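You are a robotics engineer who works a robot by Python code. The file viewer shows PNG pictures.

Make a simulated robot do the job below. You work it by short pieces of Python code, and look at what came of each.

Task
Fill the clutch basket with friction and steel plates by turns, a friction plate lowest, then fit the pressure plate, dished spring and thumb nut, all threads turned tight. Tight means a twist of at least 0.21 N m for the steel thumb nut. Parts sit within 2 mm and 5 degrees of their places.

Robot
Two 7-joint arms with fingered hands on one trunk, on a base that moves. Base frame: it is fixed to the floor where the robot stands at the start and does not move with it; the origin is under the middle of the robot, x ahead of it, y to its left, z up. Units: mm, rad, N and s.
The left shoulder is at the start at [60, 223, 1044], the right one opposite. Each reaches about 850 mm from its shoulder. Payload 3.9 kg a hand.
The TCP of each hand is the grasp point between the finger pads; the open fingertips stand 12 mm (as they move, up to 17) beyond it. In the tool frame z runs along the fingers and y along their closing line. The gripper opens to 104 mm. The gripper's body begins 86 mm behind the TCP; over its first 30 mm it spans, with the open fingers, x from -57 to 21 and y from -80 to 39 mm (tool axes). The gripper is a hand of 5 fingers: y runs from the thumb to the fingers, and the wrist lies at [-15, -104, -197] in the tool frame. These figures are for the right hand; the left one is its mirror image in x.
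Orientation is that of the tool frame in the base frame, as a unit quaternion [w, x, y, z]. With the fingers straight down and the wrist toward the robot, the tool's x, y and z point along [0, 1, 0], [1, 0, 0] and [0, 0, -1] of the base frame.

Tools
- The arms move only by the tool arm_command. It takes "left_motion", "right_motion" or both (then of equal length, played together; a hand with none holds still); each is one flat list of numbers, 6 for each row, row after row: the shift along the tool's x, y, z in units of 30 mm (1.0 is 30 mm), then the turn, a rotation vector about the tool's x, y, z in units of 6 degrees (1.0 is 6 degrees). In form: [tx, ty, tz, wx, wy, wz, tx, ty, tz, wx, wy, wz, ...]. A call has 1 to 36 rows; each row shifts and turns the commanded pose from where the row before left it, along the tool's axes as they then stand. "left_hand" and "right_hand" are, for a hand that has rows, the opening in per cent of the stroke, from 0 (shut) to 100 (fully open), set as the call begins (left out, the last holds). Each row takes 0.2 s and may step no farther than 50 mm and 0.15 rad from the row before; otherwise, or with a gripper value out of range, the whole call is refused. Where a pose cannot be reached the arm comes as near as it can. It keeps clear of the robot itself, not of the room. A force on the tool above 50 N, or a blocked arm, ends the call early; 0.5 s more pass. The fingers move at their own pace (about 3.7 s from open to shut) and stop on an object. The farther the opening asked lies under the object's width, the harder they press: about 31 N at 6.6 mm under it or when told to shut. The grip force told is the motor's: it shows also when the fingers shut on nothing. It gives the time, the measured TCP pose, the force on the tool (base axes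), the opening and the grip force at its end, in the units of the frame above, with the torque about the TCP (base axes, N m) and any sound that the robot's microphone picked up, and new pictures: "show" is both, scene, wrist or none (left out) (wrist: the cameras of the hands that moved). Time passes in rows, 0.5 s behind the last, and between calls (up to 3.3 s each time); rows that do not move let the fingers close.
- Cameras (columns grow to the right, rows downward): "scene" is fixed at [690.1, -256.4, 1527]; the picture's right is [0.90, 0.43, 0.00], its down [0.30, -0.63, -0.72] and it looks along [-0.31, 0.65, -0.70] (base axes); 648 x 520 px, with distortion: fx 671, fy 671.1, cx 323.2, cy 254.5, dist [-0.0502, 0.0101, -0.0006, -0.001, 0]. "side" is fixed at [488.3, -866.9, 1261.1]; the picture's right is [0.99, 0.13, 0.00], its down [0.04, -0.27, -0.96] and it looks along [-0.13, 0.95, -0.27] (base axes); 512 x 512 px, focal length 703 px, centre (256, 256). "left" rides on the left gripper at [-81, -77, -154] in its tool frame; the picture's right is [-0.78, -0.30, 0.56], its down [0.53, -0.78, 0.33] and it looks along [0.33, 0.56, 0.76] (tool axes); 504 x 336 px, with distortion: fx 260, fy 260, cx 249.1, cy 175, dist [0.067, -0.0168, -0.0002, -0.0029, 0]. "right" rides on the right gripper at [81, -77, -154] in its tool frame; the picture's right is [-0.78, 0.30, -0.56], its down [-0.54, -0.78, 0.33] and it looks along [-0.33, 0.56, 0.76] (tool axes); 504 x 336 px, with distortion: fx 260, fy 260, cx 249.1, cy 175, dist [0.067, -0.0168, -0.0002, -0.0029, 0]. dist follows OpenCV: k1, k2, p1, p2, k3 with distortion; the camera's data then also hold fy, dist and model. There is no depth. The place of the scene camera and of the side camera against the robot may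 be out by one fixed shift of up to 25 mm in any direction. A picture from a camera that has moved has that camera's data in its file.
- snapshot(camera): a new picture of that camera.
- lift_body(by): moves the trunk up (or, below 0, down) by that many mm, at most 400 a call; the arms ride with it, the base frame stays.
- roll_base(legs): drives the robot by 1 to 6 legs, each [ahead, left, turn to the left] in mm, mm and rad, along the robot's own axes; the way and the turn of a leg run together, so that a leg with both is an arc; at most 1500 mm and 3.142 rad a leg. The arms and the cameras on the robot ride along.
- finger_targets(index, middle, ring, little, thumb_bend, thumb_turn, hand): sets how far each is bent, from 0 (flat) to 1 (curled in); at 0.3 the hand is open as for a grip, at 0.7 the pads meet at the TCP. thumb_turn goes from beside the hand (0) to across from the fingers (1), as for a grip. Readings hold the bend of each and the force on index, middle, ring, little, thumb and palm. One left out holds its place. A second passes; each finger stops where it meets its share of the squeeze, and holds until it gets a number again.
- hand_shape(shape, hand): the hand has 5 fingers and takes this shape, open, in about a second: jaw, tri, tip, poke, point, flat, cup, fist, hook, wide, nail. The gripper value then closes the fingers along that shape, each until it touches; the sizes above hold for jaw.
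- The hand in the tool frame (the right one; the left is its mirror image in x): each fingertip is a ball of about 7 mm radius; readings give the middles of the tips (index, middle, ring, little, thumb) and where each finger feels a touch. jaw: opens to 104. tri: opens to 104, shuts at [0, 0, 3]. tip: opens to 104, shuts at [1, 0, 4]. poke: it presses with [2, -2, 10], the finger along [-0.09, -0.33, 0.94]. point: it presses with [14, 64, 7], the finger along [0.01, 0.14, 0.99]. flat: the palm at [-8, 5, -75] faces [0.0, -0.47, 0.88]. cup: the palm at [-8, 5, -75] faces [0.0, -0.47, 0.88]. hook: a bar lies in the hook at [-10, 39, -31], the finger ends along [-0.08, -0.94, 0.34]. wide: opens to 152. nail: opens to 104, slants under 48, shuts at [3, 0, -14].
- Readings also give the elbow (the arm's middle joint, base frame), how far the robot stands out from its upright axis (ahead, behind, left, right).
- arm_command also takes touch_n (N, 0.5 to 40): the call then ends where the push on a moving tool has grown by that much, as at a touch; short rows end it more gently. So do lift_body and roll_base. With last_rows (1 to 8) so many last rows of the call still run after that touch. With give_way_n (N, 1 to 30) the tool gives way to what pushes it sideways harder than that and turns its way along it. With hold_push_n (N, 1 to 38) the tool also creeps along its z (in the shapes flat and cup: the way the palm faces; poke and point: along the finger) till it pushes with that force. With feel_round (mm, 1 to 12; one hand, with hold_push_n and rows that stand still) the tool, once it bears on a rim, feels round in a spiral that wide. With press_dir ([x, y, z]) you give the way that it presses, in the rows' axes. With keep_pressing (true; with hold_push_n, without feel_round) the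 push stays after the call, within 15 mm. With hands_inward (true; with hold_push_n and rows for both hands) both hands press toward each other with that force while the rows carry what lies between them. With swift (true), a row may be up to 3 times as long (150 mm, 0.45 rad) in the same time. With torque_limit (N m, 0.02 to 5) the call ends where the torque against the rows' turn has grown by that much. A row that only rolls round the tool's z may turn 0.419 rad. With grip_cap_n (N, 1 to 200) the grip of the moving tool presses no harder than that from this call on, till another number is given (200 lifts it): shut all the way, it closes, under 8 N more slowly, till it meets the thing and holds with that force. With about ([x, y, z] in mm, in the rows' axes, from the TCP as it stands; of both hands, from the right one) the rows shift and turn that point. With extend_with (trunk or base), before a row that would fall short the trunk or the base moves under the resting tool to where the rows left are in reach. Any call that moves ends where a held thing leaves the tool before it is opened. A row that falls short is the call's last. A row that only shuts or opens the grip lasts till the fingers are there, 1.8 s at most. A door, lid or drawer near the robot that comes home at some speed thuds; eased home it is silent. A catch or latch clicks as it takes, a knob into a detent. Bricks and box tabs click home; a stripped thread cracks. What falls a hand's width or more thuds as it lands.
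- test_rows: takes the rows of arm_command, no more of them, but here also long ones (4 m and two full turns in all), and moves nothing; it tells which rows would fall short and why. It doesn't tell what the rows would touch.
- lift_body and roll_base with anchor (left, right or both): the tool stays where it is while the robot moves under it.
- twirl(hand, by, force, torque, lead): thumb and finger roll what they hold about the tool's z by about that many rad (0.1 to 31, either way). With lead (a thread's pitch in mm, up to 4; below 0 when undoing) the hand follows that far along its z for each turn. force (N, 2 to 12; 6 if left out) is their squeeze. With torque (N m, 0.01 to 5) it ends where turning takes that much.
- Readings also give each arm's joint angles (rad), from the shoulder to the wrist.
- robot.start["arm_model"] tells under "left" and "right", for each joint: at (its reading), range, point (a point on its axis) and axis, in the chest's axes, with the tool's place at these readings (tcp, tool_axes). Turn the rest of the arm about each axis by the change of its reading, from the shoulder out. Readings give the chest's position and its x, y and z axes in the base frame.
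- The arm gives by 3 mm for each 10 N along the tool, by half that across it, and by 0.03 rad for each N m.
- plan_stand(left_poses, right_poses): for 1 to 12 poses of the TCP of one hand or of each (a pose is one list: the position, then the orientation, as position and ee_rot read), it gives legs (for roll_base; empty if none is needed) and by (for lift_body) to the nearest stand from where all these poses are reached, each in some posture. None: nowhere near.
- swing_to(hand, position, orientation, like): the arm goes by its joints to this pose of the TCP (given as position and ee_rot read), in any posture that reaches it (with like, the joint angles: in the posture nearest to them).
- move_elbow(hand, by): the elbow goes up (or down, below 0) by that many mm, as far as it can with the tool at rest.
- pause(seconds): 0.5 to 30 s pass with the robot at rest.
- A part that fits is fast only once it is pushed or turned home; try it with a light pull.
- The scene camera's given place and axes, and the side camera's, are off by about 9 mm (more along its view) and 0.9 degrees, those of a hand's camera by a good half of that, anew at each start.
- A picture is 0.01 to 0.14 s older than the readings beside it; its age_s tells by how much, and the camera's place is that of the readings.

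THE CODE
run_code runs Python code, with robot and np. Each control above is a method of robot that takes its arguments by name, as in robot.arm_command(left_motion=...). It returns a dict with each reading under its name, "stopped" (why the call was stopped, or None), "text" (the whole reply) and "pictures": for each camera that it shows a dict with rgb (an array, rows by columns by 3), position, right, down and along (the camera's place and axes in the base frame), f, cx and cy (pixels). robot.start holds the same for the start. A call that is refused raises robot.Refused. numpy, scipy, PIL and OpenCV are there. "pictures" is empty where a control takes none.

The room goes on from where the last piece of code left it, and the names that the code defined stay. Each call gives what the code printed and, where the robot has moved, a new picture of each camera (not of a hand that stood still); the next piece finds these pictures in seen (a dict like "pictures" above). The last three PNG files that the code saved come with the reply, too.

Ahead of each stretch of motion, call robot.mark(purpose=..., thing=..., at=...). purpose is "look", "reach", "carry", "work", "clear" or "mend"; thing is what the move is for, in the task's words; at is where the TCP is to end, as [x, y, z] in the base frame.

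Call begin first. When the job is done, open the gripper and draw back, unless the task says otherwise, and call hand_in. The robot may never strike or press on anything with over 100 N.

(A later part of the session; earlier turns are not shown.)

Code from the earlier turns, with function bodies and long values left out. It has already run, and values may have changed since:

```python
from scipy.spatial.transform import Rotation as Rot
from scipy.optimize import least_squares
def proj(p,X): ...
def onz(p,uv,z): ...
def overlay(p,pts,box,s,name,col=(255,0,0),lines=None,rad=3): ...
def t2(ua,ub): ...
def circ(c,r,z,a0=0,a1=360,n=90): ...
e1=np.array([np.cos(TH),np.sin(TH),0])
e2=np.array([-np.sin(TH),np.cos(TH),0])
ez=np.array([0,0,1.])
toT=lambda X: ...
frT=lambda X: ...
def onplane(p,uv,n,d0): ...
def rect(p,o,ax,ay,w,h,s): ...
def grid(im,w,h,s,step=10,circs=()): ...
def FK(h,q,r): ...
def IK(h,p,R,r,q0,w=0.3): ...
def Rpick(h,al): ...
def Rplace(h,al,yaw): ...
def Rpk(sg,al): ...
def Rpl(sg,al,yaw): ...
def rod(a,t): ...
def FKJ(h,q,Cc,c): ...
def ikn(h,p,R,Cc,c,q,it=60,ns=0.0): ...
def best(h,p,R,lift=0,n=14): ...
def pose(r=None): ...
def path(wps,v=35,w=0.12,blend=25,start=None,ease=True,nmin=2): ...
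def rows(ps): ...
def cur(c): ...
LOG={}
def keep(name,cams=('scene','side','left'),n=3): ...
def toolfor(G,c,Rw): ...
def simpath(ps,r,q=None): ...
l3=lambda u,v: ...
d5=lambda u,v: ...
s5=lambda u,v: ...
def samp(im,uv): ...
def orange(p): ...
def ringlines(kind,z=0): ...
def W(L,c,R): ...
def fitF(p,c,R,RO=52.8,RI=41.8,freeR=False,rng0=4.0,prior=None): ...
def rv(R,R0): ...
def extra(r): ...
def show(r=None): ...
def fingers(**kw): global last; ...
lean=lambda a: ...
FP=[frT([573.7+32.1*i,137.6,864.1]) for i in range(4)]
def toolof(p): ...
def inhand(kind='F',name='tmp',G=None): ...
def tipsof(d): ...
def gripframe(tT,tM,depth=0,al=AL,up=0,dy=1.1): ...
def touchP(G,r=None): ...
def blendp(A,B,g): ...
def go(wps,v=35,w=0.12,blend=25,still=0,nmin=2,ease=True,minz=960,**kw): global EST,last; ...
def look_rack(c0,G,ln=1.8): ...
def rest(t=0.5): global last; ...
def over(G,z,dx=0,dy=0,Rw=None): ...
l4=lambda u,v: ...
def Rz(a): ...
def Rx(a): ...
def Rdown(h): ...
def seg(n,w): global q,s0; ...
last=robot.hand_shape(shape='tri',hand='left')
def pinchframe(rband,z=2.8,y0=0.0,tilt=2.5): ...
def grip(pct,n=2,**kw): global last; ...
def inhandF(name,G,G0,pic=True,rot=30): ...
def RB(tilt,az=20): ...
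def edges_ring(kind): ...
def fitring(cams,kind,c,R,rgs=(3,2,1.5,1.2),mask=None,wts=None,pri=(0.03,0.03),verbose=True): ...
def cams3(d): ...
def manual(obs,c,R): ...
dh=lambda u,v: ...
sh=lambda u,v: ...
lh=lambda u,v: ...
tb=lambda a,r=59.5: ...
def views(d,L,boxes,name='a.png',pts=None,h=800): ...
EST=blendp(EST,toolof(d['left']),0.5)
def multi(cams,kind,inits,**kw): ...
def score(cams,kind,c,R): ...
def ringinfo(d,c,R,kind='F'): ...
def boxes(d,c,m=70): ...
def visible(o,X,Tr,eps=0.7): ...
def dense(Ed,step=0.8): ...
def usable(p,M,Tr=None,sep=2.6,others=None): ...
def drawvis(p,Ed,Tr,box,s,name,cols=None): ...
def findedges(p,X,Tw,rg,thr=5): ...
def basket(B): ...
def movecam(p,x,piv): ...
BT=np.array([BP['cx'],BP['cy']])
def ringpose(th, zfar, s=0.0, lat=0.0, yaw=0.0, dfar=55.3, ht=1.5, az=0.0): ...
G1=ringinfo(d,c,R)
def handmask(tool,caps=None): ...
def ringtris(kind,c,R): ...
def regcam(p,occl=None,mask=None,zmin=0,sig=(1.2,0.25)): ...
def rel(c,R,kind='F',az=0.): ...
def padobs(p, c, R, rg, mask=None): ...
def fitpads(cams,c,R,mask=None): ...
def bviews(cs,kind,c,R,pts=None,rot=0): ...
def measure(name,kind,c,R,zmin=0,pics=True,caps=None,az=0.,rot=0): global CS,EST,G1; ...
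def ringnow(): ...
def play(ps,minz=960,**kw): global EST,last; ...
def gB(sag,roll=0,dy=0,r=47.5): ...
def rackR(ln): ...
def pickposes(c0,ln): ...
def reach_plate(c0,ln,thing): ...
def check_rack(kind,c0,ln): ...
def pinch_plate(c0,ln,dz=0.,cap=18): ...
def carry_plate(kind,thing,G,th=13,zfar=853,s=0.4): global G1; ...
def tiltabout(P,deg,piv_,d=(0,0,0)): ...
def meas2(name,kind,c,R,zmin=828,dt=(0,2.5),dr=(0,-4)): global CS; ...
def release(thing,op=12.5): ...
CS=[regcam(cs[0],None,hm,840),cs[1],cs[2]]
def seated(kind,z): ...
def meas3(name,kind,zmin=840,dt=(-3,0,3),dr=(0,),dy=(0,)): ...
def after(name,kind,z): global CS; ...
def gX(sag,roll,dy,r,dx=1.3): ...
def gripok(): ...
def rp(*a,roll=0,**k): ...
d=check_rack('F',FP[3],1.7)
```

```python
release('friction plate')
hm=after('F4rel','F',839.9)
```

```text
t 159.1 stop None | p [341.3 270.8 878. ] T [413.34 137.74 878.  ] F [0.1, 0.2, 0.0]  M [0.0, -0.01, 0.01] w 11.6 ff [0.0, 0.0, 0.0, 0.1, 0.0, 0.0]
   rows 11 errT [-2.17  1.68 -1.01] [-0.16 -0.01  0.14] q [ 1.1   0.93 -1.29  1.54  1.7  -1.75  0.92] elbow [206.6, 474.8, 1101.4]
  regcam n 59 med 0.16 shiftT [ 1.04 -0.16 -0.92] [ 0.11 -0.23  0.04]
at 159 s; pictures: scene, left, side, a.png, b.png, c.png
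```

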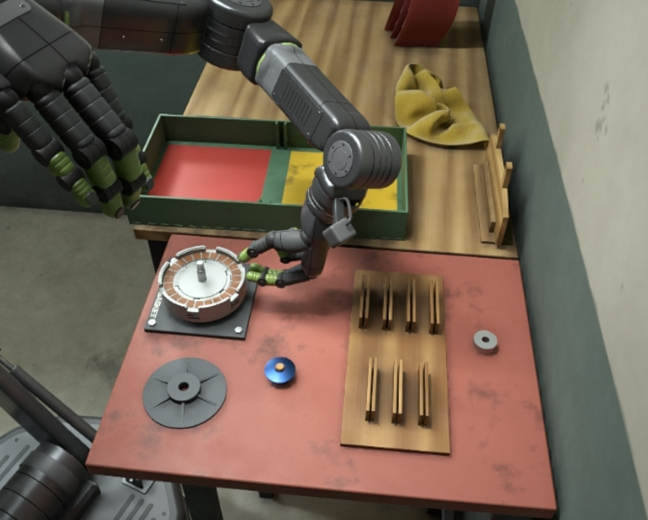

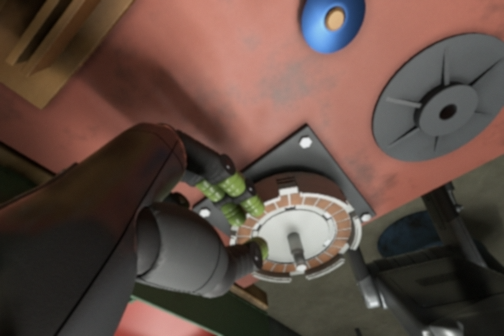

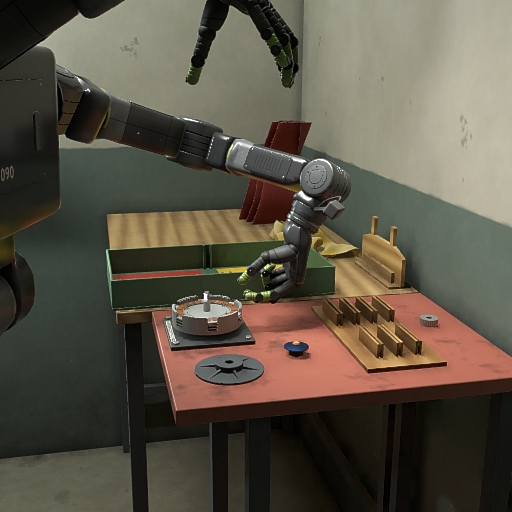

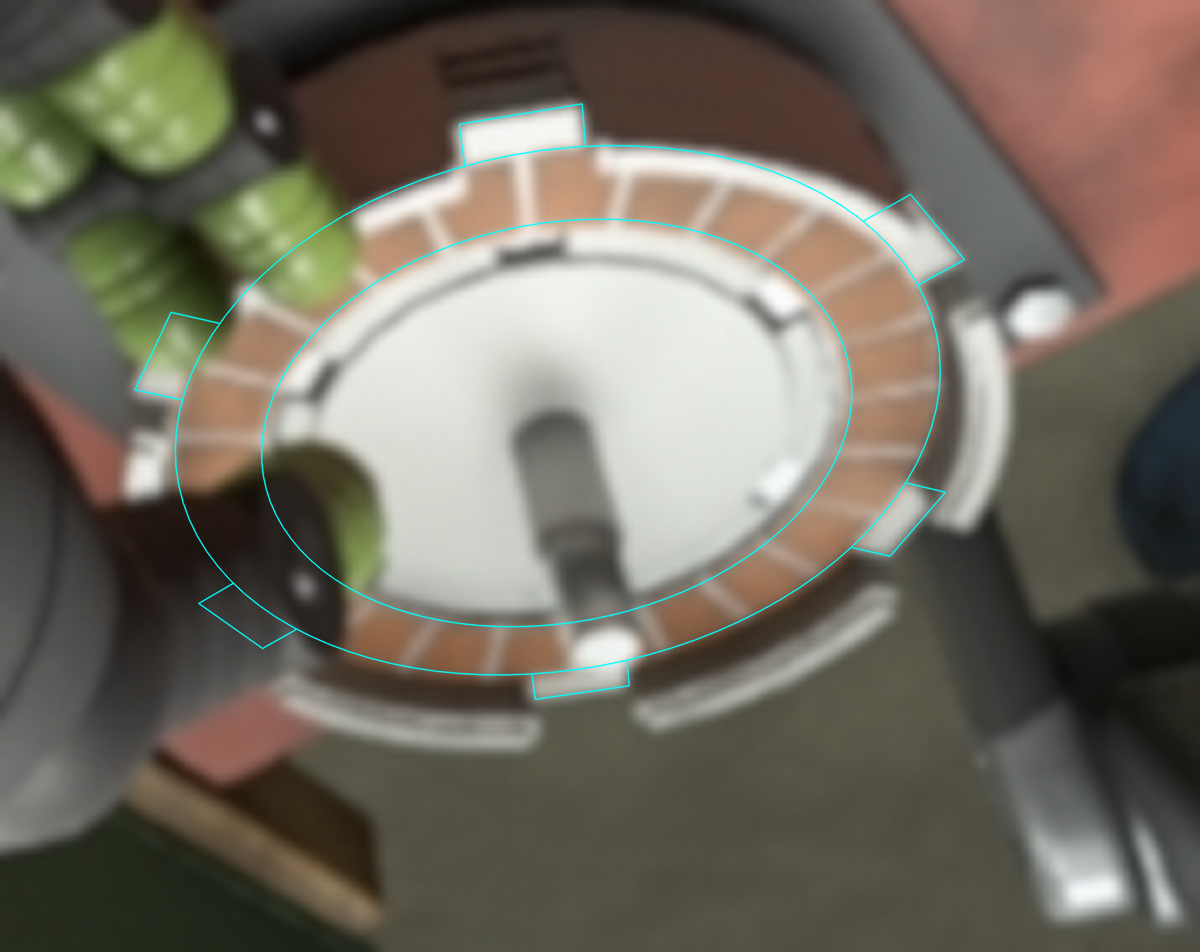

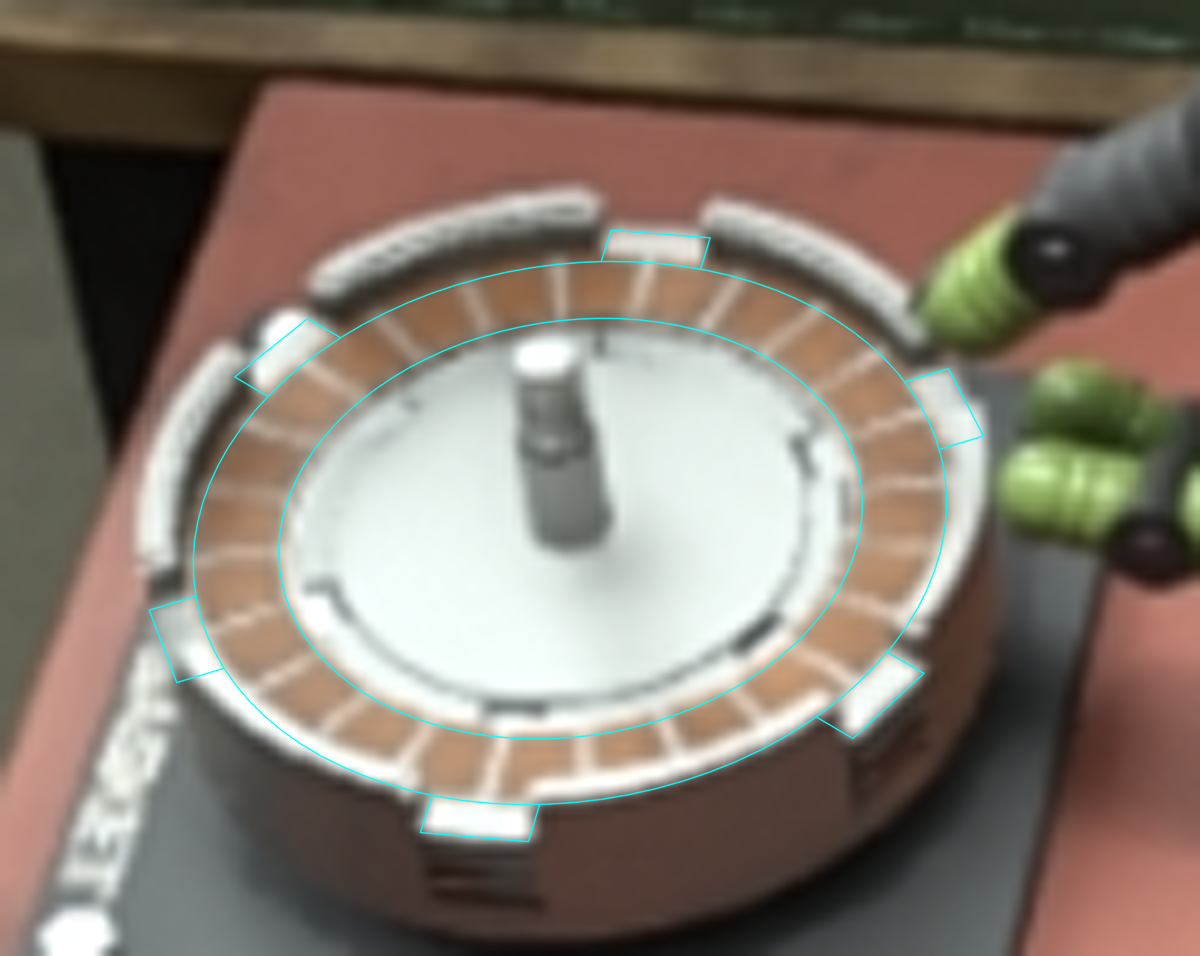

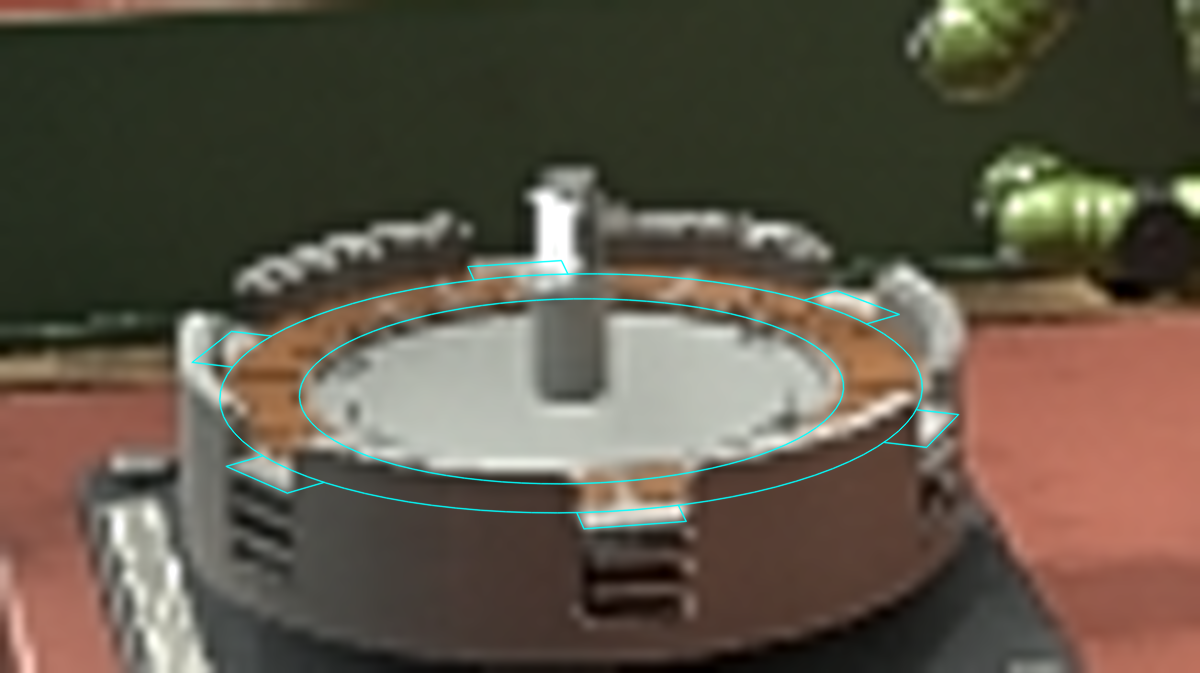

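```python
d=LOG['F4rel']; cs=CS
def zoom(p,X,m,nm,lines=None,pts=None,w=1000,gam=1.0,asp=0.8):
    u=proj(p,np.array(X,float))[0]; r_=m*p['f']/((np.array(X,float)-p['position'])@p['along']); h_,w_=p['rgb'].shape[:2]
    b_=(int(max(0,u[0]-r_)),int(max(0,u[1]-r_*asp)),int(min(w_,u[0]+r_)),int(min(h_,u[1]+r_*asp)))
    q_=dict(p); q_['rgb']=np.clip(255*(p['rgb']/255.)**gam,0,255).astype(np.uint8)
    return overlay(q_,pts,b_,w/(b_[2]-b_[0]),nm+'.png',lines=lines or [])
PP=frT([353.4,-21.9,808])
for p,nm,a in zip(cs,'abc',(1,0.8,0.5)): zoom(p,PP,75 if nm=='a' else 62,nm,asp=a)
```

```text
at 159 s; pictures: a.png, b.png, c.png
```

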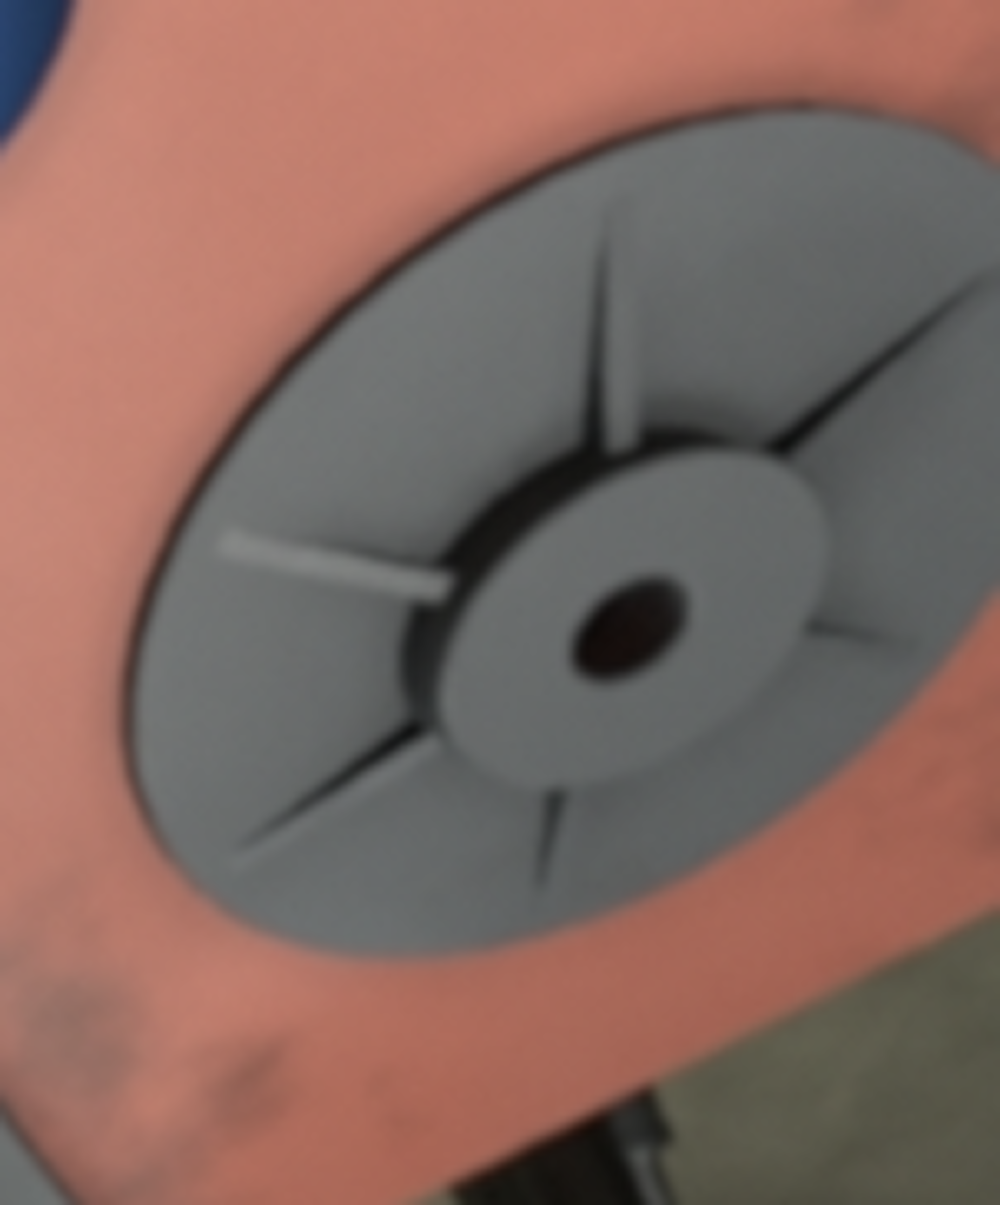

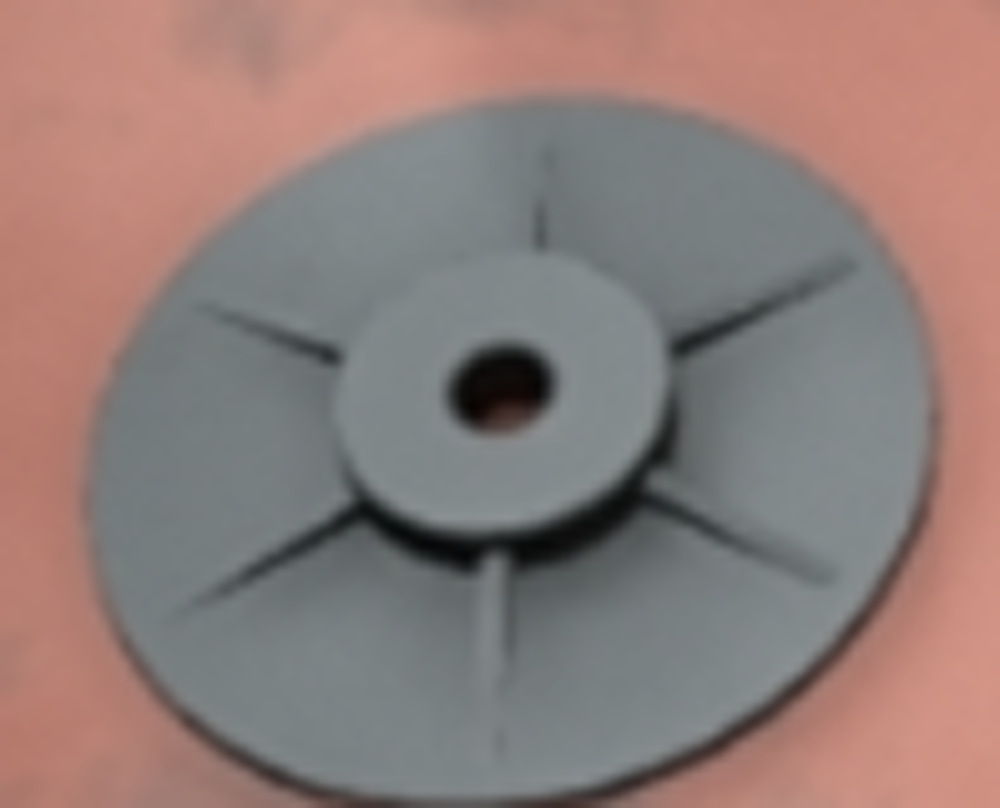

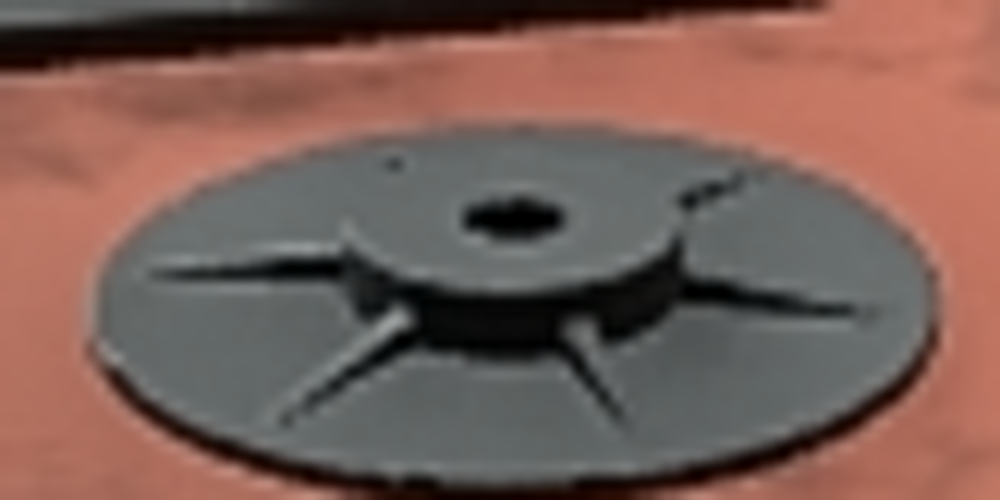

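```python
def circ_edges(p,c,R,r,z,part='all',n=72):
    t=np.linspace(0,2*np.pi,n,endpoint=False); N=np.c_[np.cos(t),np.sin(t),0*t]; Tn=np.c_[-np.sin(t),np.cos(t),0*t]
    o=R.T@(p['position']-c); v=o-(r*N+[0,0,z]); cs_=(v*N).sum(1)/np.linalg.norm(v[:,:2],axis=1)
    k={'all':cs_>-2,'near':cs_>0.45,'far':cs_<-0.05}[part]
    return N[k],Tn[k]
def fitcirc(cams,spec,x0,free,rgs=(3,2,1.5,1.2),mask=None,pri=None,thr=6,verbose=True,wts=None):
    # spec: list of (rkey,zkey,part,n[,cams]); x: dict with cx,cy,cz,ax,ay and keys
    x=dict(x0)
    def cr(x): return np.array([x['cx'],x['cy'],x['cz']]),Rot.from_rotvec(np.radians([x['ax'],x['ay'],0])).as_matrix()
    for rg in rgs:
        c,R=cr(x); M=[]
        for j,p in enumerate(cams):
            for s_ in spec:
                rk,zk,part,n=s_[:4]
                if len(s_)>4 and not s_[4](p): continue
                N,Tn=circ_edges(p,c,R,x[rk],x[zk],part,n); X=c+(x[rk]*N+[0,0,x[zk]])@R.T
                if not len(X): continue
                ok,uv,nn=findedges(p,X,Tn@R.T,rg,thr)
                if mask is not None: ok&=mask(p,X)
                if ok.any(): M.append((p,rk,zk,N[ok],uv[ok],nn[ok],j))
        def f(v):
            y=dict(x); y.update(zip(free,v)); c,R=cr(y)
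            out=[(1 if wts is None else wts[j])*((proj(p,c+(y[rk]*N+[0,0,y[zk]])@R.T)-uv)*nn).sum(1) for p,rk,zk,N,uv,nn,j in M]
            return np.concatenate(out+[np.array([(pri or {}).get(k,0.02)*(y[k]-x0[k]) for k in free])])
        so=least_squares(f,[x[k] for k in free],loss='cauchy',f_scale=0.35); x.update(zip(free,so.x))
    if verbose:
        js=np.concatenate([[m[6]]*len(m[3]) for m in M]); print('  fit',{k:round(float(x[k]),2) for k in free},'T',toT(cr(x)[0]),[(int((js==j).sum()),float(np.median(np.abs(so.fun[:len(js)][js==j])).round(2))) for j in sorted(set(js))])
    return x
def xlines(x,spec):
    c=np.array([x['cx'],x['cy'],x['cz']]); R=Rot.from_rotvec(np.radians([x['ax'],x['ay'],0])).as_matrix()
    return W([circ([0,0],x[s[0]],x[s[1]]) for s in spec],c,R)
isside=lambda p:abs(p['f']-703)<3
SPP=[('R','zd','all',90),('rb','zb','near',48),('rh','zb','all',24),('rb','zd','near',48,lambda p:isside(p) or p['f']<300)]
x0=dict(cx=PP[0],cy=PP[1],cz=800.3,ax=0,ay=0,R=53,zd=3,rb=21.3,zb=12.5,rh=6.5)
xP=fitcirc(CS,SPP,x0,['cx','cy','R','zd','rb','zb','rh'])
fitcirc(CS[1:],SPP,xP,['cx','cy','R','zd','rb','zb','rh'])
for k in ('S1rel','F2rel','S2rel','F3rel','S3rel','hovF4','dipF4'):
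    fitcirc(cams3(LOG[k]),SPP,xP,['cx','cy','R','zd','rb','zb','rh'])
for k in ('S1rel','F2rel','S2rel','F3rel','S3rel','hovF4','dipF4'):
    fitcirc(cams3(LOG[k])[:1],SPP,xP,['cx','cy','cz'])
for p,nm,a in zip(CS,'abc',(1,0.85,0.55)): zoom(p,PP,75 if nm=='a' else 62,nm,asp=a,lines=xlines(xP,SPP))
```

```text
fit {'cx': 339.25, 'cy': 101.05, 'R': 52.46, 'zd': 2.75, 'rb': 20.83, 'zb': 12.35, 'rh': 6.19} T [353.35 -21.07 800.3 ] [(125, 0.21), (129, 0.18), (148, 0.18)]
  fit {'cx': 339.32, 'cy': 100.44, 'R': 52.49, 'zd': 3.29, 'rb': 20.91, 'zb': 13.02, 'rh': 6.29} T [353.21 -21.67 800.3 ] [(131, 0.07), (147, 0.18)]
  fit {'cx': 339.08, 'cy': 100.28, 'R': 52.32, 'zd': 3.4, 'rb': 20.74, 'zb': 13.03, 'rh': 6.23} T [352.92 -21.74 800.3 ] [(123, 0.33), (131, 0.19), (148, 0.2)]
  fit {'cx': 338.96, 'cy': 101.05, 'R': 52.93, 'zd': 2.81, 'rb': 19.46, 'zb': 12.46, 'rh': 6.21} T [353.08 -20.98 800.3 ] [(106, 0.4), (130, 0.34), (148, 0.23)]
  fit {'cx': 339.0, 'cy': 100.55, 'R': 52.63, 'zd': 3.23, 'rb': 20.77, 'zb': 12.92, 'rh': 6.18} T [352.95 -21.46 800.3 ] [(111, 0.23), (131, 0.19), (147, 0.19)]
  fit {'cx': 339.18, 'cy': 100.53, 'R': 52.64, 'zd': 3.27, 'rb': 20.89, 'zb': 12.93, 'rh': 6.27} T [353.11 -21.54 800.3 ] [(79, 0.62), (131, 0.17), (147, 0.19)]
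  fit {'cx': 338.95, 'cy': 101.11, 'R': 52.56, 'zd': 2.71, 'rb': 20.82, 'zb': 12.51, 'rh': 6.16} T [353.09 -20.92 800.3 ] [(128, 0.31), (131, 0.2), (148, 0.19)]
  fit {'cx': 339.19, 'cy': 100.59, 'R': 52.51, 'zd': 3.15, 'rb': 20.87, 'zb': 12.95, 'rh': 6.25} T [353.14 -21.48 800.3 ] [(113, 0.15), (131, 0.1), (147, 0.19)]
  fit {'cx': 338.76, 'cy': 100.88, 'R': 53.15, 'zd': 3.06, 'rb': 19.45, 'zb': 12.28, 'rh': 6.27} T [352.84 -21.07 800.3 ] [(101, 0.33), (129, 0.44), (148, 0.21)]
  fit {'cx': 338.24, 'cy': 99.78, 'cz': 800.02} T [351.97 -21.92 800.02] [(120, 0.19)]
  fit {'cx': 341.19, 'cy': 103.13, 'cz': 804.17} T [355.89 -19.78 804.17] [(97, 0.36)]
  fit {'cx': 339.51, 'cy': 101.27, 'cz': 801.88} T [353.67 -20.96 801.88] [(112, 0.2)]
  fit {'cx': 337.71, 'cy': 101.47, 'cz': 800.89} T [352.05 -20.15 800.89] [(114, 0.19)]
  fit {'cx': 338.65, 'cy': 101.46, 'cz': 800.31} T [352.93 -20.49 800.31] [(133, 0.2)]
  fit {'cx': 339.22, 'cy': 100.7, 'cz': 800.89} T [353.21 -21.39 800.89] [(113, 0.19)]
  fit {'cx': 340.95, 'cy': 103.16, 'cz': 804.98} T [355.67 -19.67 804.98] [(91, 0.25)]
at 159 s; pictures: a.png, b.png, c.png
```

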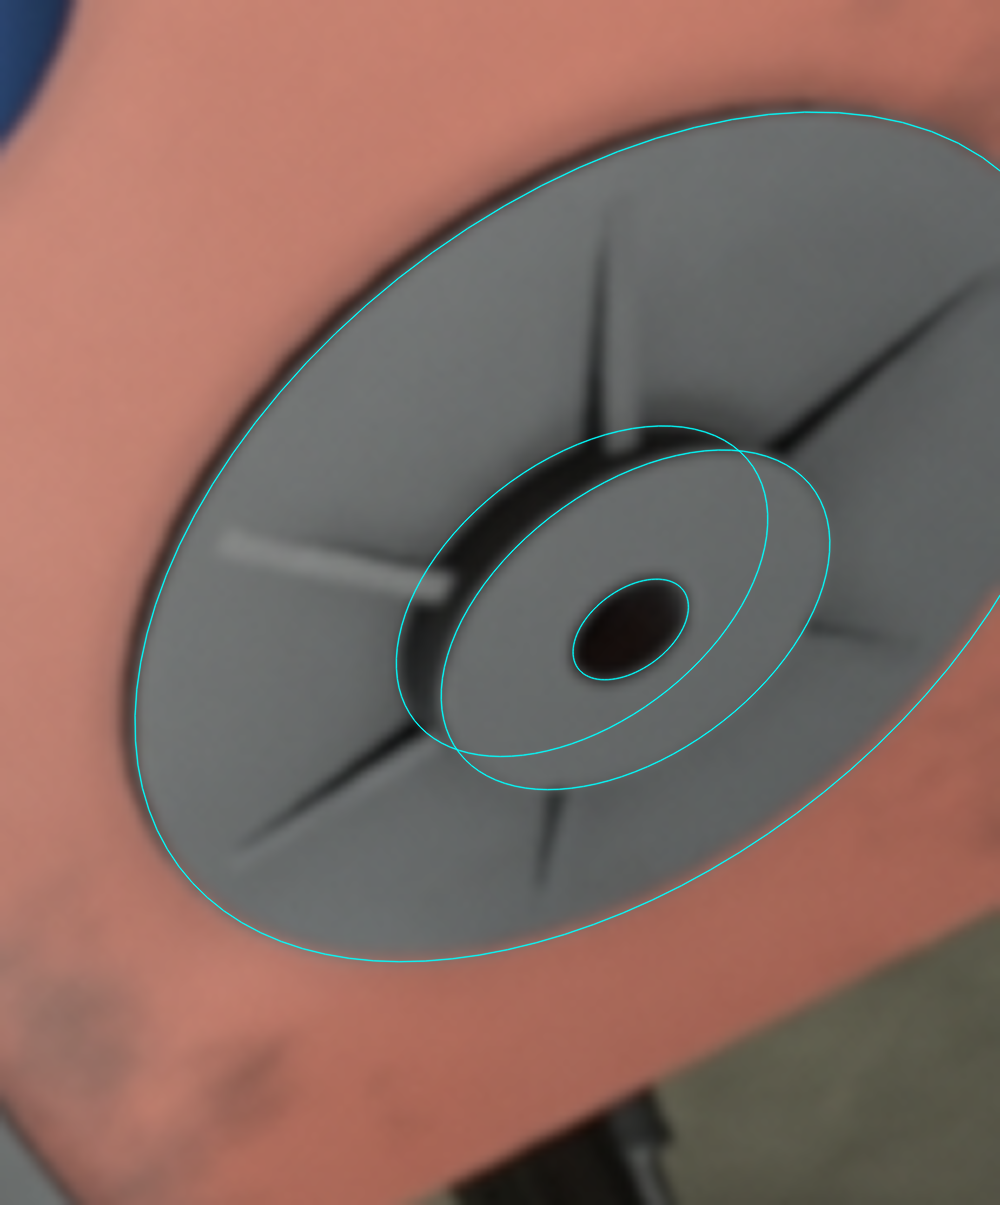

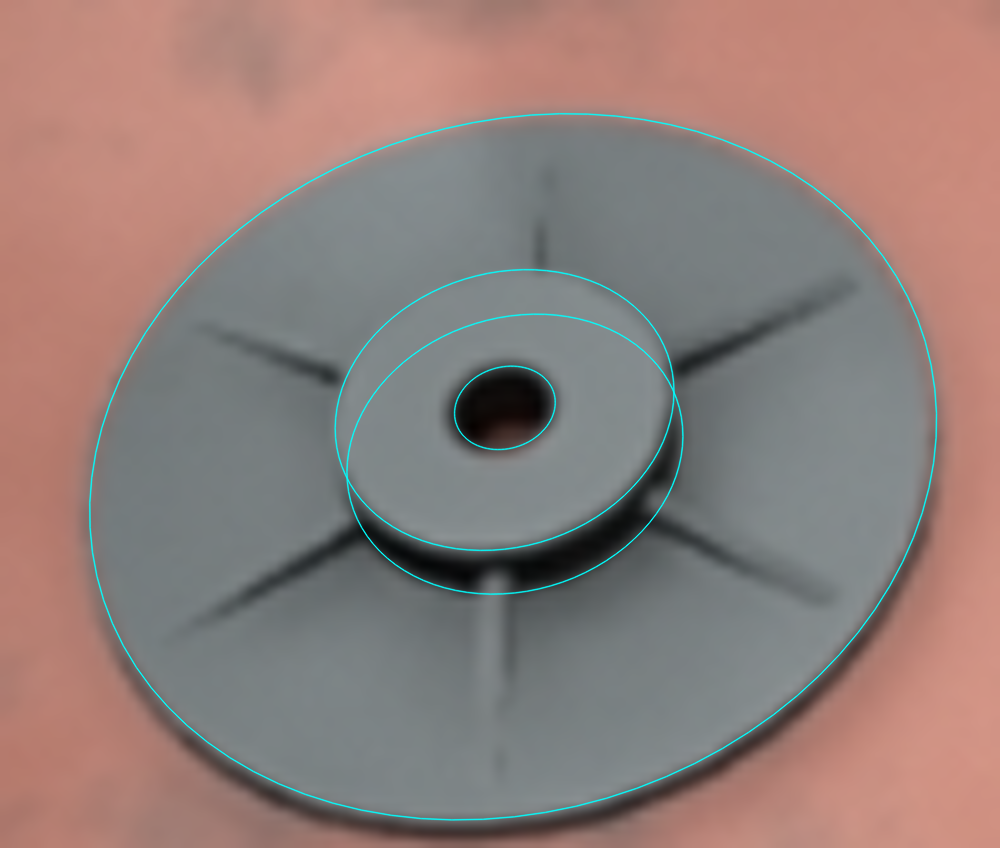

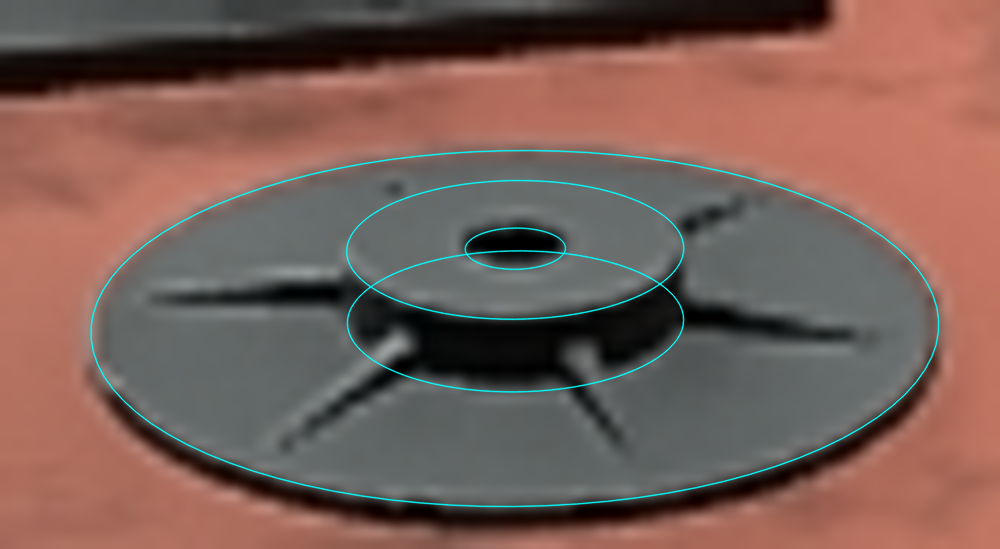

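```python
xP=fitcirc(CS[1:],SPP,xP,['cx','cy','R','zd','rb','zb','rh']); PP=np.array([xP['cx'],xP['cy'],800.3])
def riblines(c,R,a0):
    L=[]
    for k in range(6):
        t=np.radians(a0+60*k); u=np.array([np.cos(t),np.sin(t),0]); v=np.array([-u[1],u[0],0])
        L.append(np.array([21*u+1.5*v+8.5*ez,47.5*u+1.5*v+3.3*ez,47.5*u-1.5*v+3.3*ez,21*u-1.5*v+8.5*ez,21*u+1.5*v+8.5*ez]))
    return W(L,c,R)
p=CS[1]; X=frT([353.4,-21.9,808]); u=proj(p,X)[0]; r_=62*p['f']/((X-p['position'])@p['along']); b_=(int(u[0]-r_),int(u[1]-r_*.85),int(u[0]+r_),int(u[1]+r_*.85)); s_=1000/(b_[2]-b_[0])
for uv in [(547,165),(855,287),(833,601),(493,775),(175,634),(197,325)]:
    Q=onz(p,(b_[0]+(uv[0]+.5)/s_-.5,b_[1]+(uv[1]+.5)/s_-.5),803.8); Q=np.ravel(Q)-PP; print(np.degrees(np.arctan2(Q[1],Q[0])).round(1),np.hypot(*Q[:2]).round(1))
SPR=frT([469.5,16.6,812])
for p,nm,a in zip([cams3(LOG['F2rel'])[0]]+CS[1:],'abc',(1,1,0.8)): zoom(p,SPR,40 if nm=='a' else 32,nm,asp=a,gam=0.7,w=900)
```

```text
fit {'cx': 339.32, 'cy': 100.44, 'R': 52.49, 'zd': 3.29, 'rb': 20.91, 'zb': 13.02, 'rh': 6.29} T [353.21 -21.67 800.3 ] [(131, 0.07), (147, 0.18)]
117.7 44.2
57.8 47.5
-1.2 47.6
-59.2 46.4
-118.8 46.1
-178.1 46.6
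at 159 s; pictures: a.png, b.png, c.png
```

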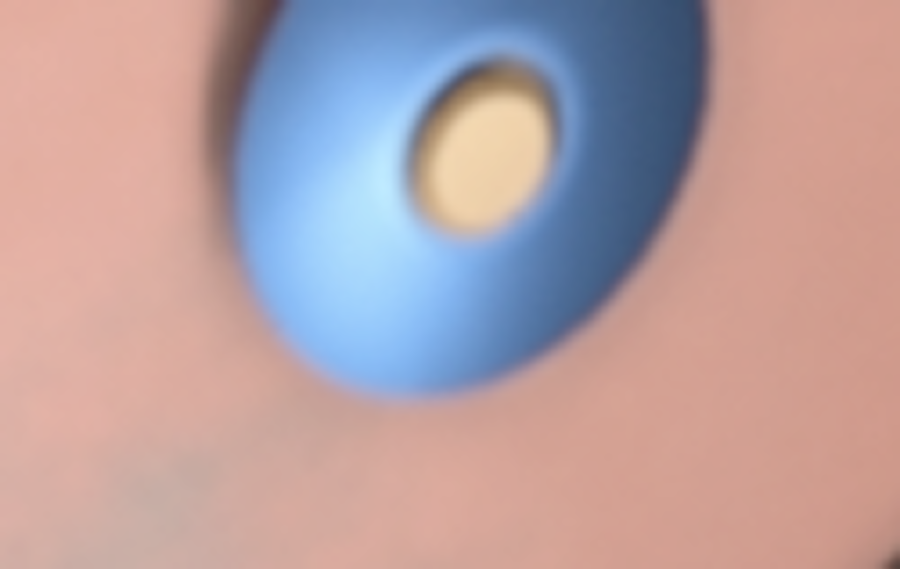

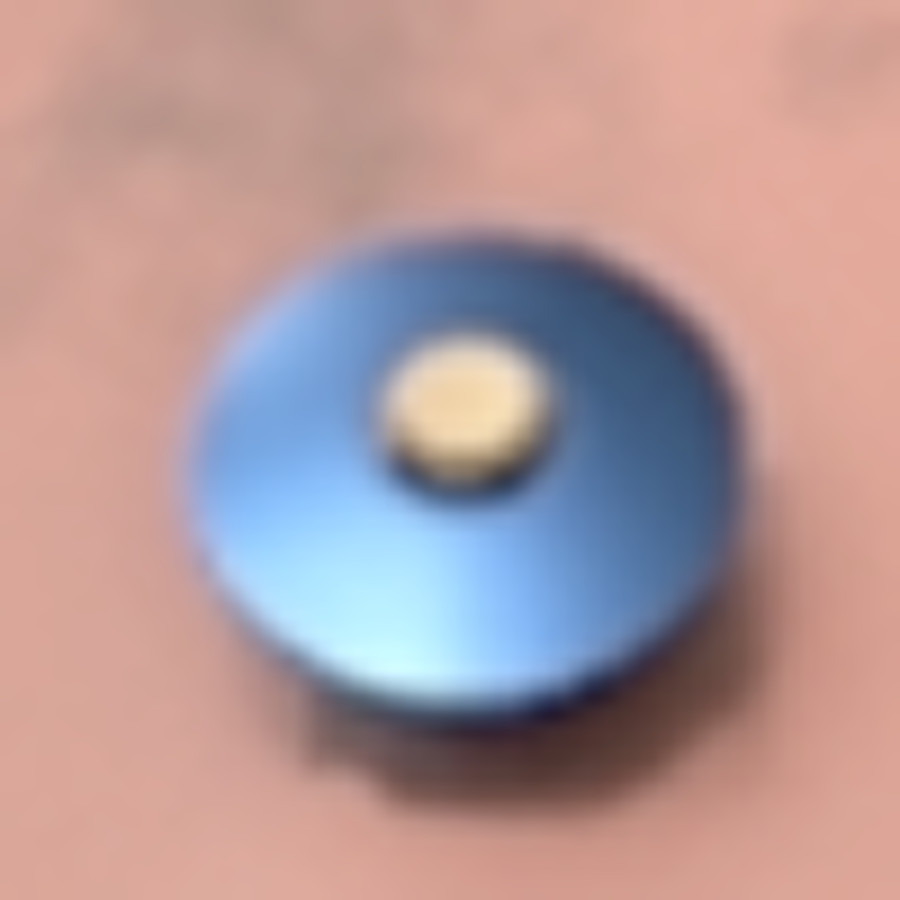

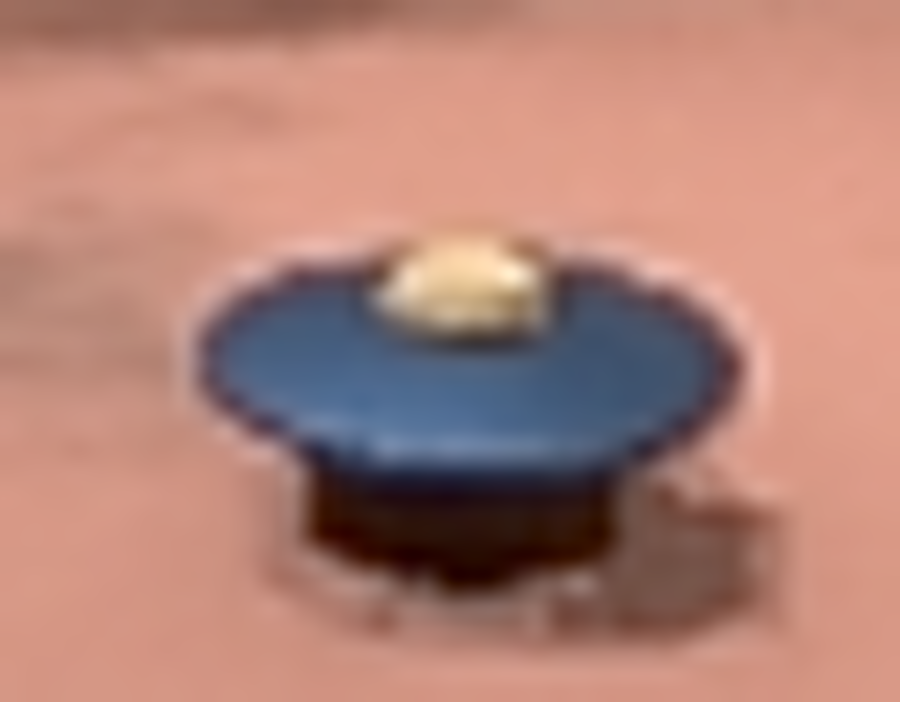

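```python
print(last['chest position'],last['chest axes'])
am=robot.start['arm_model']['left']; print([j['range'] for j in am['joints']] if 'joints' in am else am)
B0=frT([BT[0],BT[1],0]); NUT=frT([736.1,90.7,0]); print(B0,NUT)
for h in (30,-30,-60,-90):
    q=np.array(last['left_joint angles']); s0=EST; Rh=Rdown(h); print('heading',h)
    seg(' toPP',[(frT([400,60,930]),blendp(EST,(EST[0],Rh),0.5)[1]),(np.r_[PP[:2],860],Rh),(np.r_[PP[:2],818],Rh)])
    seg(' toB',[(np.r_[PP[:2],900],Rh),(B0+905*ez,Rh)])
    seg(' down',[(B0+858*ez,Rh)])
    seg(' spr',[(B0+905*ez,Rh),(np.r_[SPR[:2],860],Rh),(np.r_[SPR[:2],820],Rh)])
    seg(' nut',[(B0+905*ez,Rh),(NUT+900*ez,Rdown(10)),(NUT+818*ez,Rdown(10))])
```

```text
[-19.3, 6.0, 1196.2] [[0.9996, -0.0021, -0.0292], [0.0019, 1.0, -0.0051], [0.0292, 0.005, 0.9996]]
{'at': [0.32289, 1.62473, 0.68801, 1.8415, 1.66295, -1.73817, 0.30491], 'range': [[-1.15192, 2.96706], [-0.40143, 2.56563], [-2.56563, 2.56563], [0.03491, 2.51327], [-2.86234, 2.86234], [-2.00713, 2.00713], [-3.00197, 3.00197]], 'point': [[36.2, 147.2, 0.6], [36.1, 216.7, 1.0], [34.3, 314.8, 6.6], [40.7, 542.9, 36.6], [92.9, 532.5, 119.9], [198.6, 469.9, 284.8], [239.1, 470.5, 247.6]], 'axis': [[0.0011, -1.0, -0.006], [0.9472, -0.0009, 0.3206], [0.0184, -0.9982, -0.057], [0.8487, 0.0457, -0.5268], [-0.5141, 0.3042, -0.8019], [-0.2013, -0.9517, -0.232], [-0.7364, -0.0092, 0.6765]], 'slides': [False, False, False, False, False, False, False], 'tcp': [337.1, 457.2, 109.5], 'tool_axes': [[-0.0019, 0.9999, 0.0115], [0.9835, -0.0002, 0.181], [0.181, 0.0117, -0.9834]]}
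[276.93 247.31   0.  ] [660.69 336.99   0.  ]
heading 30
 toPP 14 [ 1.08  0.48 -1.73  2.18  0.46 -1.93  2.19] minz 1045.0 margin 0.02 err 0.2 [ 276.96  356.06 1045.21]
 toB 10 [ 1.34  1.11 -1.84  2.51  0.52 -1.82  2.11] minz 1050.0 margin 0.0 err 72.4 [ 173.23  507.71 1149.23]
 down 3 [ 1.27  1.21 -1.93  2.45  0.35 -1.5   2.  ] minz 1146.0 margin 0.02 err 0.1 [ 141.04  522.56 1145.89]
 spr 11 [ 1.3   0.75 -1.82  1.86  0.56 -1.38  1.91] minz 1117.0 margin 0.01 err 0.3 [ 257.22  432.29 1116.58]
 nut 23 [ 1.28  0.43 -1.62  0.38  1.5  -0.6   0.21] minz 1100.0 margin 0.01 err 0.2 [ 308.65  339.7  1099.74]
heading -30
 toPP 16 [ 0.87  0.85 -1.47  2.27  0.38 -1.15  1.02] minz 1043.0 margin 0.18 err 0.0 [ 190.64  456.06 1042.91]
 toB 10 [ 0.93  1.59 -1.38  2.51  0.73 -0.78  0.75] minz 1047.0 margin 0.0 err 34.7 [  30.03  550.52 1190.3 ]
 down 3 [ 0.85  1.54 -1.47  2.4   0.59 -0.62  0.75] minz 1177.0 margin 0.07 err 0.0 [  40.22  549.5  1176.98]
 spr 11 [ 0.96  0.99 -1.38  1.91  0.79 -0.79  0.57] minz 1083.0 margin 0.05 err 0.2 [ 177.3   486.19 1082.72]
 nut 23 [ 1.15  0.58 -1.24  0.78  0.96 -0.77  0.5 ] minz 1078.0 margin 0.06 err 0.2 [ 277.05  385.69 1078.36]
heading -60
 toPP 19 [ 0.84  0.91 -1.33  2.16  0.86 -0.87  0.22] minz 1050.0 margin 0.26 err 0.3 [ 177.08  469.61 1049.6 ]
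 toB 10 [ 0.89  1.58 -1.25  2.41  1.45 -0.68 -0.27] minz 1054.0 margin 0.1 err 0.3 [  33.97  550.33 1189.43]
 down 3 [ 0.81  1.52 -1.33  2.34  1.3  -0.58 -0.26] minz 1172.0 margin 0.14 err 0.0 [  47.13  548.63 1172.07]
 spr 11 [ 0.93  0.96 -1.27  1.82  1.32 -0.79 -0.29] minz 1074.0 margin 0.12 err 0.2 [ 182.33  479.21 1074.15]
 nut 23 [ 1.09  0.63 -1.16  0.99  0.81 -0.87  0.63] minz 1069.0 margin 0.13 err 0.2 [ 262.7   400.03 1068.61]
heading -90
 toPP 22 [ 0.83  0.84 -1.22  1.98  1.39 -0.98 -0.63] minz 1040.0 margin 0.26 err 0.3 [ 189.8   454.77 1040.01]
 toB 10 [ 0.8   1.44 -1.06  2.23  1.85 -0.99 -0.98] minz 1044.0 margin 0.28 err 0.3 [  67.    544.95 1158.53]
 down 3 [ 0.72  1.39 -1.12  2.17  1.78 -0.9  -1.04] minz 1142.0 margin 0.31 err 0.0 [  73.42  541.56 1141.87]
 spr 11 [ 0.91  0.83 -1.12  1.6   1.67 -1.11 -1.04] minz 1053.0 margin 0.3 err 0.3 [ 204.05  451.76 1052.54]
 nut 26 [ 1.06  0.61 -1.07  0.99  0.77 -0.9   0.6 ] minz 1056.0 margin 0.3 err 0.2 [ 260.63  396.61 1060.16]
at 159 s; pictures: none, as the robot has not moved
```

```python
Rp=Rdown(-30)
robot.mark(purpose='reach',thing='pressure plate',at=[float(PP[0]),float(PP[1]),820.])
m=blendp(EST,(np.r_[PP[:2],870],Rp),0.4); m=(np.r_[m[0][:2]+[12,0],918],m[1])
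go([m,(np.r_[PP[:2],872],Rp),(np.r_[PP[:2],852],Rp)],v=32,w=0.14,blend=25,left_hand=70)
last=robot.hand_shape(shape='tip',hand='left'); show(); EST=blendp(EST,pose(),0.3); print(last['left_fingertips'],last['left_bend']); print(last['text'])
d=keep('hovP'); cs=cams3(d)
for p,nm,a in zip(cs,'abc',(0.8,1,0.8)): zoom(p,PP+30*ez,95,nm,asp=a,lines=xlines(xP,SPP)+riblines(PP,np.eye(3),-0.3),pts=tipsof(d))
```

```text
t 162.1 stop None | p [341.6 100.3 852.5] T [355.3  -22.58 852.5 ] F [0.1, 0.0, 0.3]  M [-0.01, -0.02, 0.0] w 73.7 ff [0.0, 0.0, 0.0, 0.0, 0.1, 0.0]
   rows 13 errT [ 2.09 -0.91  0.5 ] [ 0.09  0.13 -0.25] q [ 0.94  0.86 -1.45  2.33  0.47 -1.21  1.01] elbow [198.6, 458.4, 1059.4] pred [ 199.  459. 1058.]
t 163.0 stop None | p [341.3 100.6 852.3] T [355.12 -22.2  852.3 ] F [0.0, -0.2, -0.5]  M [0.02, 0.05, -0.01] w 97.4 ff [0.1, 0.0, 0.1, 0.0, 0.0, 0.0]
[[-1.1, 58.4, 1.8], [8.6, -3.2, -45.2], [25.0, -6.1, -54.4], [36.9, -8.2, -61.5], [0.0, -58.9, 1.0]] [0.3, 0.92, 0.95, 0.96, 0.35, 0.98]
clock: 163.0
left_position: [341.3, 100.6, 852.3]
left_ee_rot: [-0.001, 0.866, 0.499, -0.001]
left_wrist_force: [0.0, -0.2, -0.5]
left_ft_torque: [0.02, 0.05, -0.01]
left_gripper_width: 97.4
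left_finger_force: 0.0
left_shape: tip
left_bend: [0.3, 0.92, 0.95, 0.96, 0.35, 0.98]
left_finger forces: [0.1, 0.0, 0.1, 0.0, 0.0, 0.0]
left_fingertips: [[-1.1, 58.4, 1.8], [8.6, -3.2, -45.2], [25.0, -6.1, -54.4], [36.9, -8.2, -61.5], [0.0, -58.9, 1.0]]
left_joint angles: [0.941, 0.859, -1.45, 2.334, 0.464, -1.211, 1.014]
left_elbow: [198.0, 456.2, 1058.4]
right_position: [368.7, 8.2, 1232.0]
right_ee_rot: [0.0, 0.708, 0.706, -0.001]
right_wrist_force: [0.0, -0.3, -0.6]
right_ft_torque: [0.02, -0.01, 0.02]
right_gripper_width: 103.5
right_finger_force: 0.1
right_shape: jaw
right_bend: [0.3, 0.3, 0.3, 0.3, 0.3, 0.97]
right_finger forces: [0.0, 0.0, 0.1, 0.0, 0.1, 0.1]
right_fingertips: [[6.4, 57.7, 3.0], [-10.7, 58.5, 4.5], [-28.0, 59.1, -0.2], [-42.9, 56.6, -18.9], [-0.2, -59.1, 2.2]]
right_joint angles: [2.061, 0.297, -1.243, 1.902, -1.651, 1.883, -1.576]
right_elbow: [297.0, -300.6, 1344.3]
trunk travel left (down, up): [-310.0, 82.0]
robot x, y, heading: [-1.2, 2.9, -0.001]
stands out: [446.0, 360.0, 530.0, 359.0]
chest position: [-18.0, 6.3, 1195.8]
chest axes: [[0.9996, -0.0021, -0.0285], [0.002, 1.0, -0.0048], [0.0285, 0.0048, 0.9996]]
at 163 s; pictures: scene, left, side, a.png, b.png, c.png
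```

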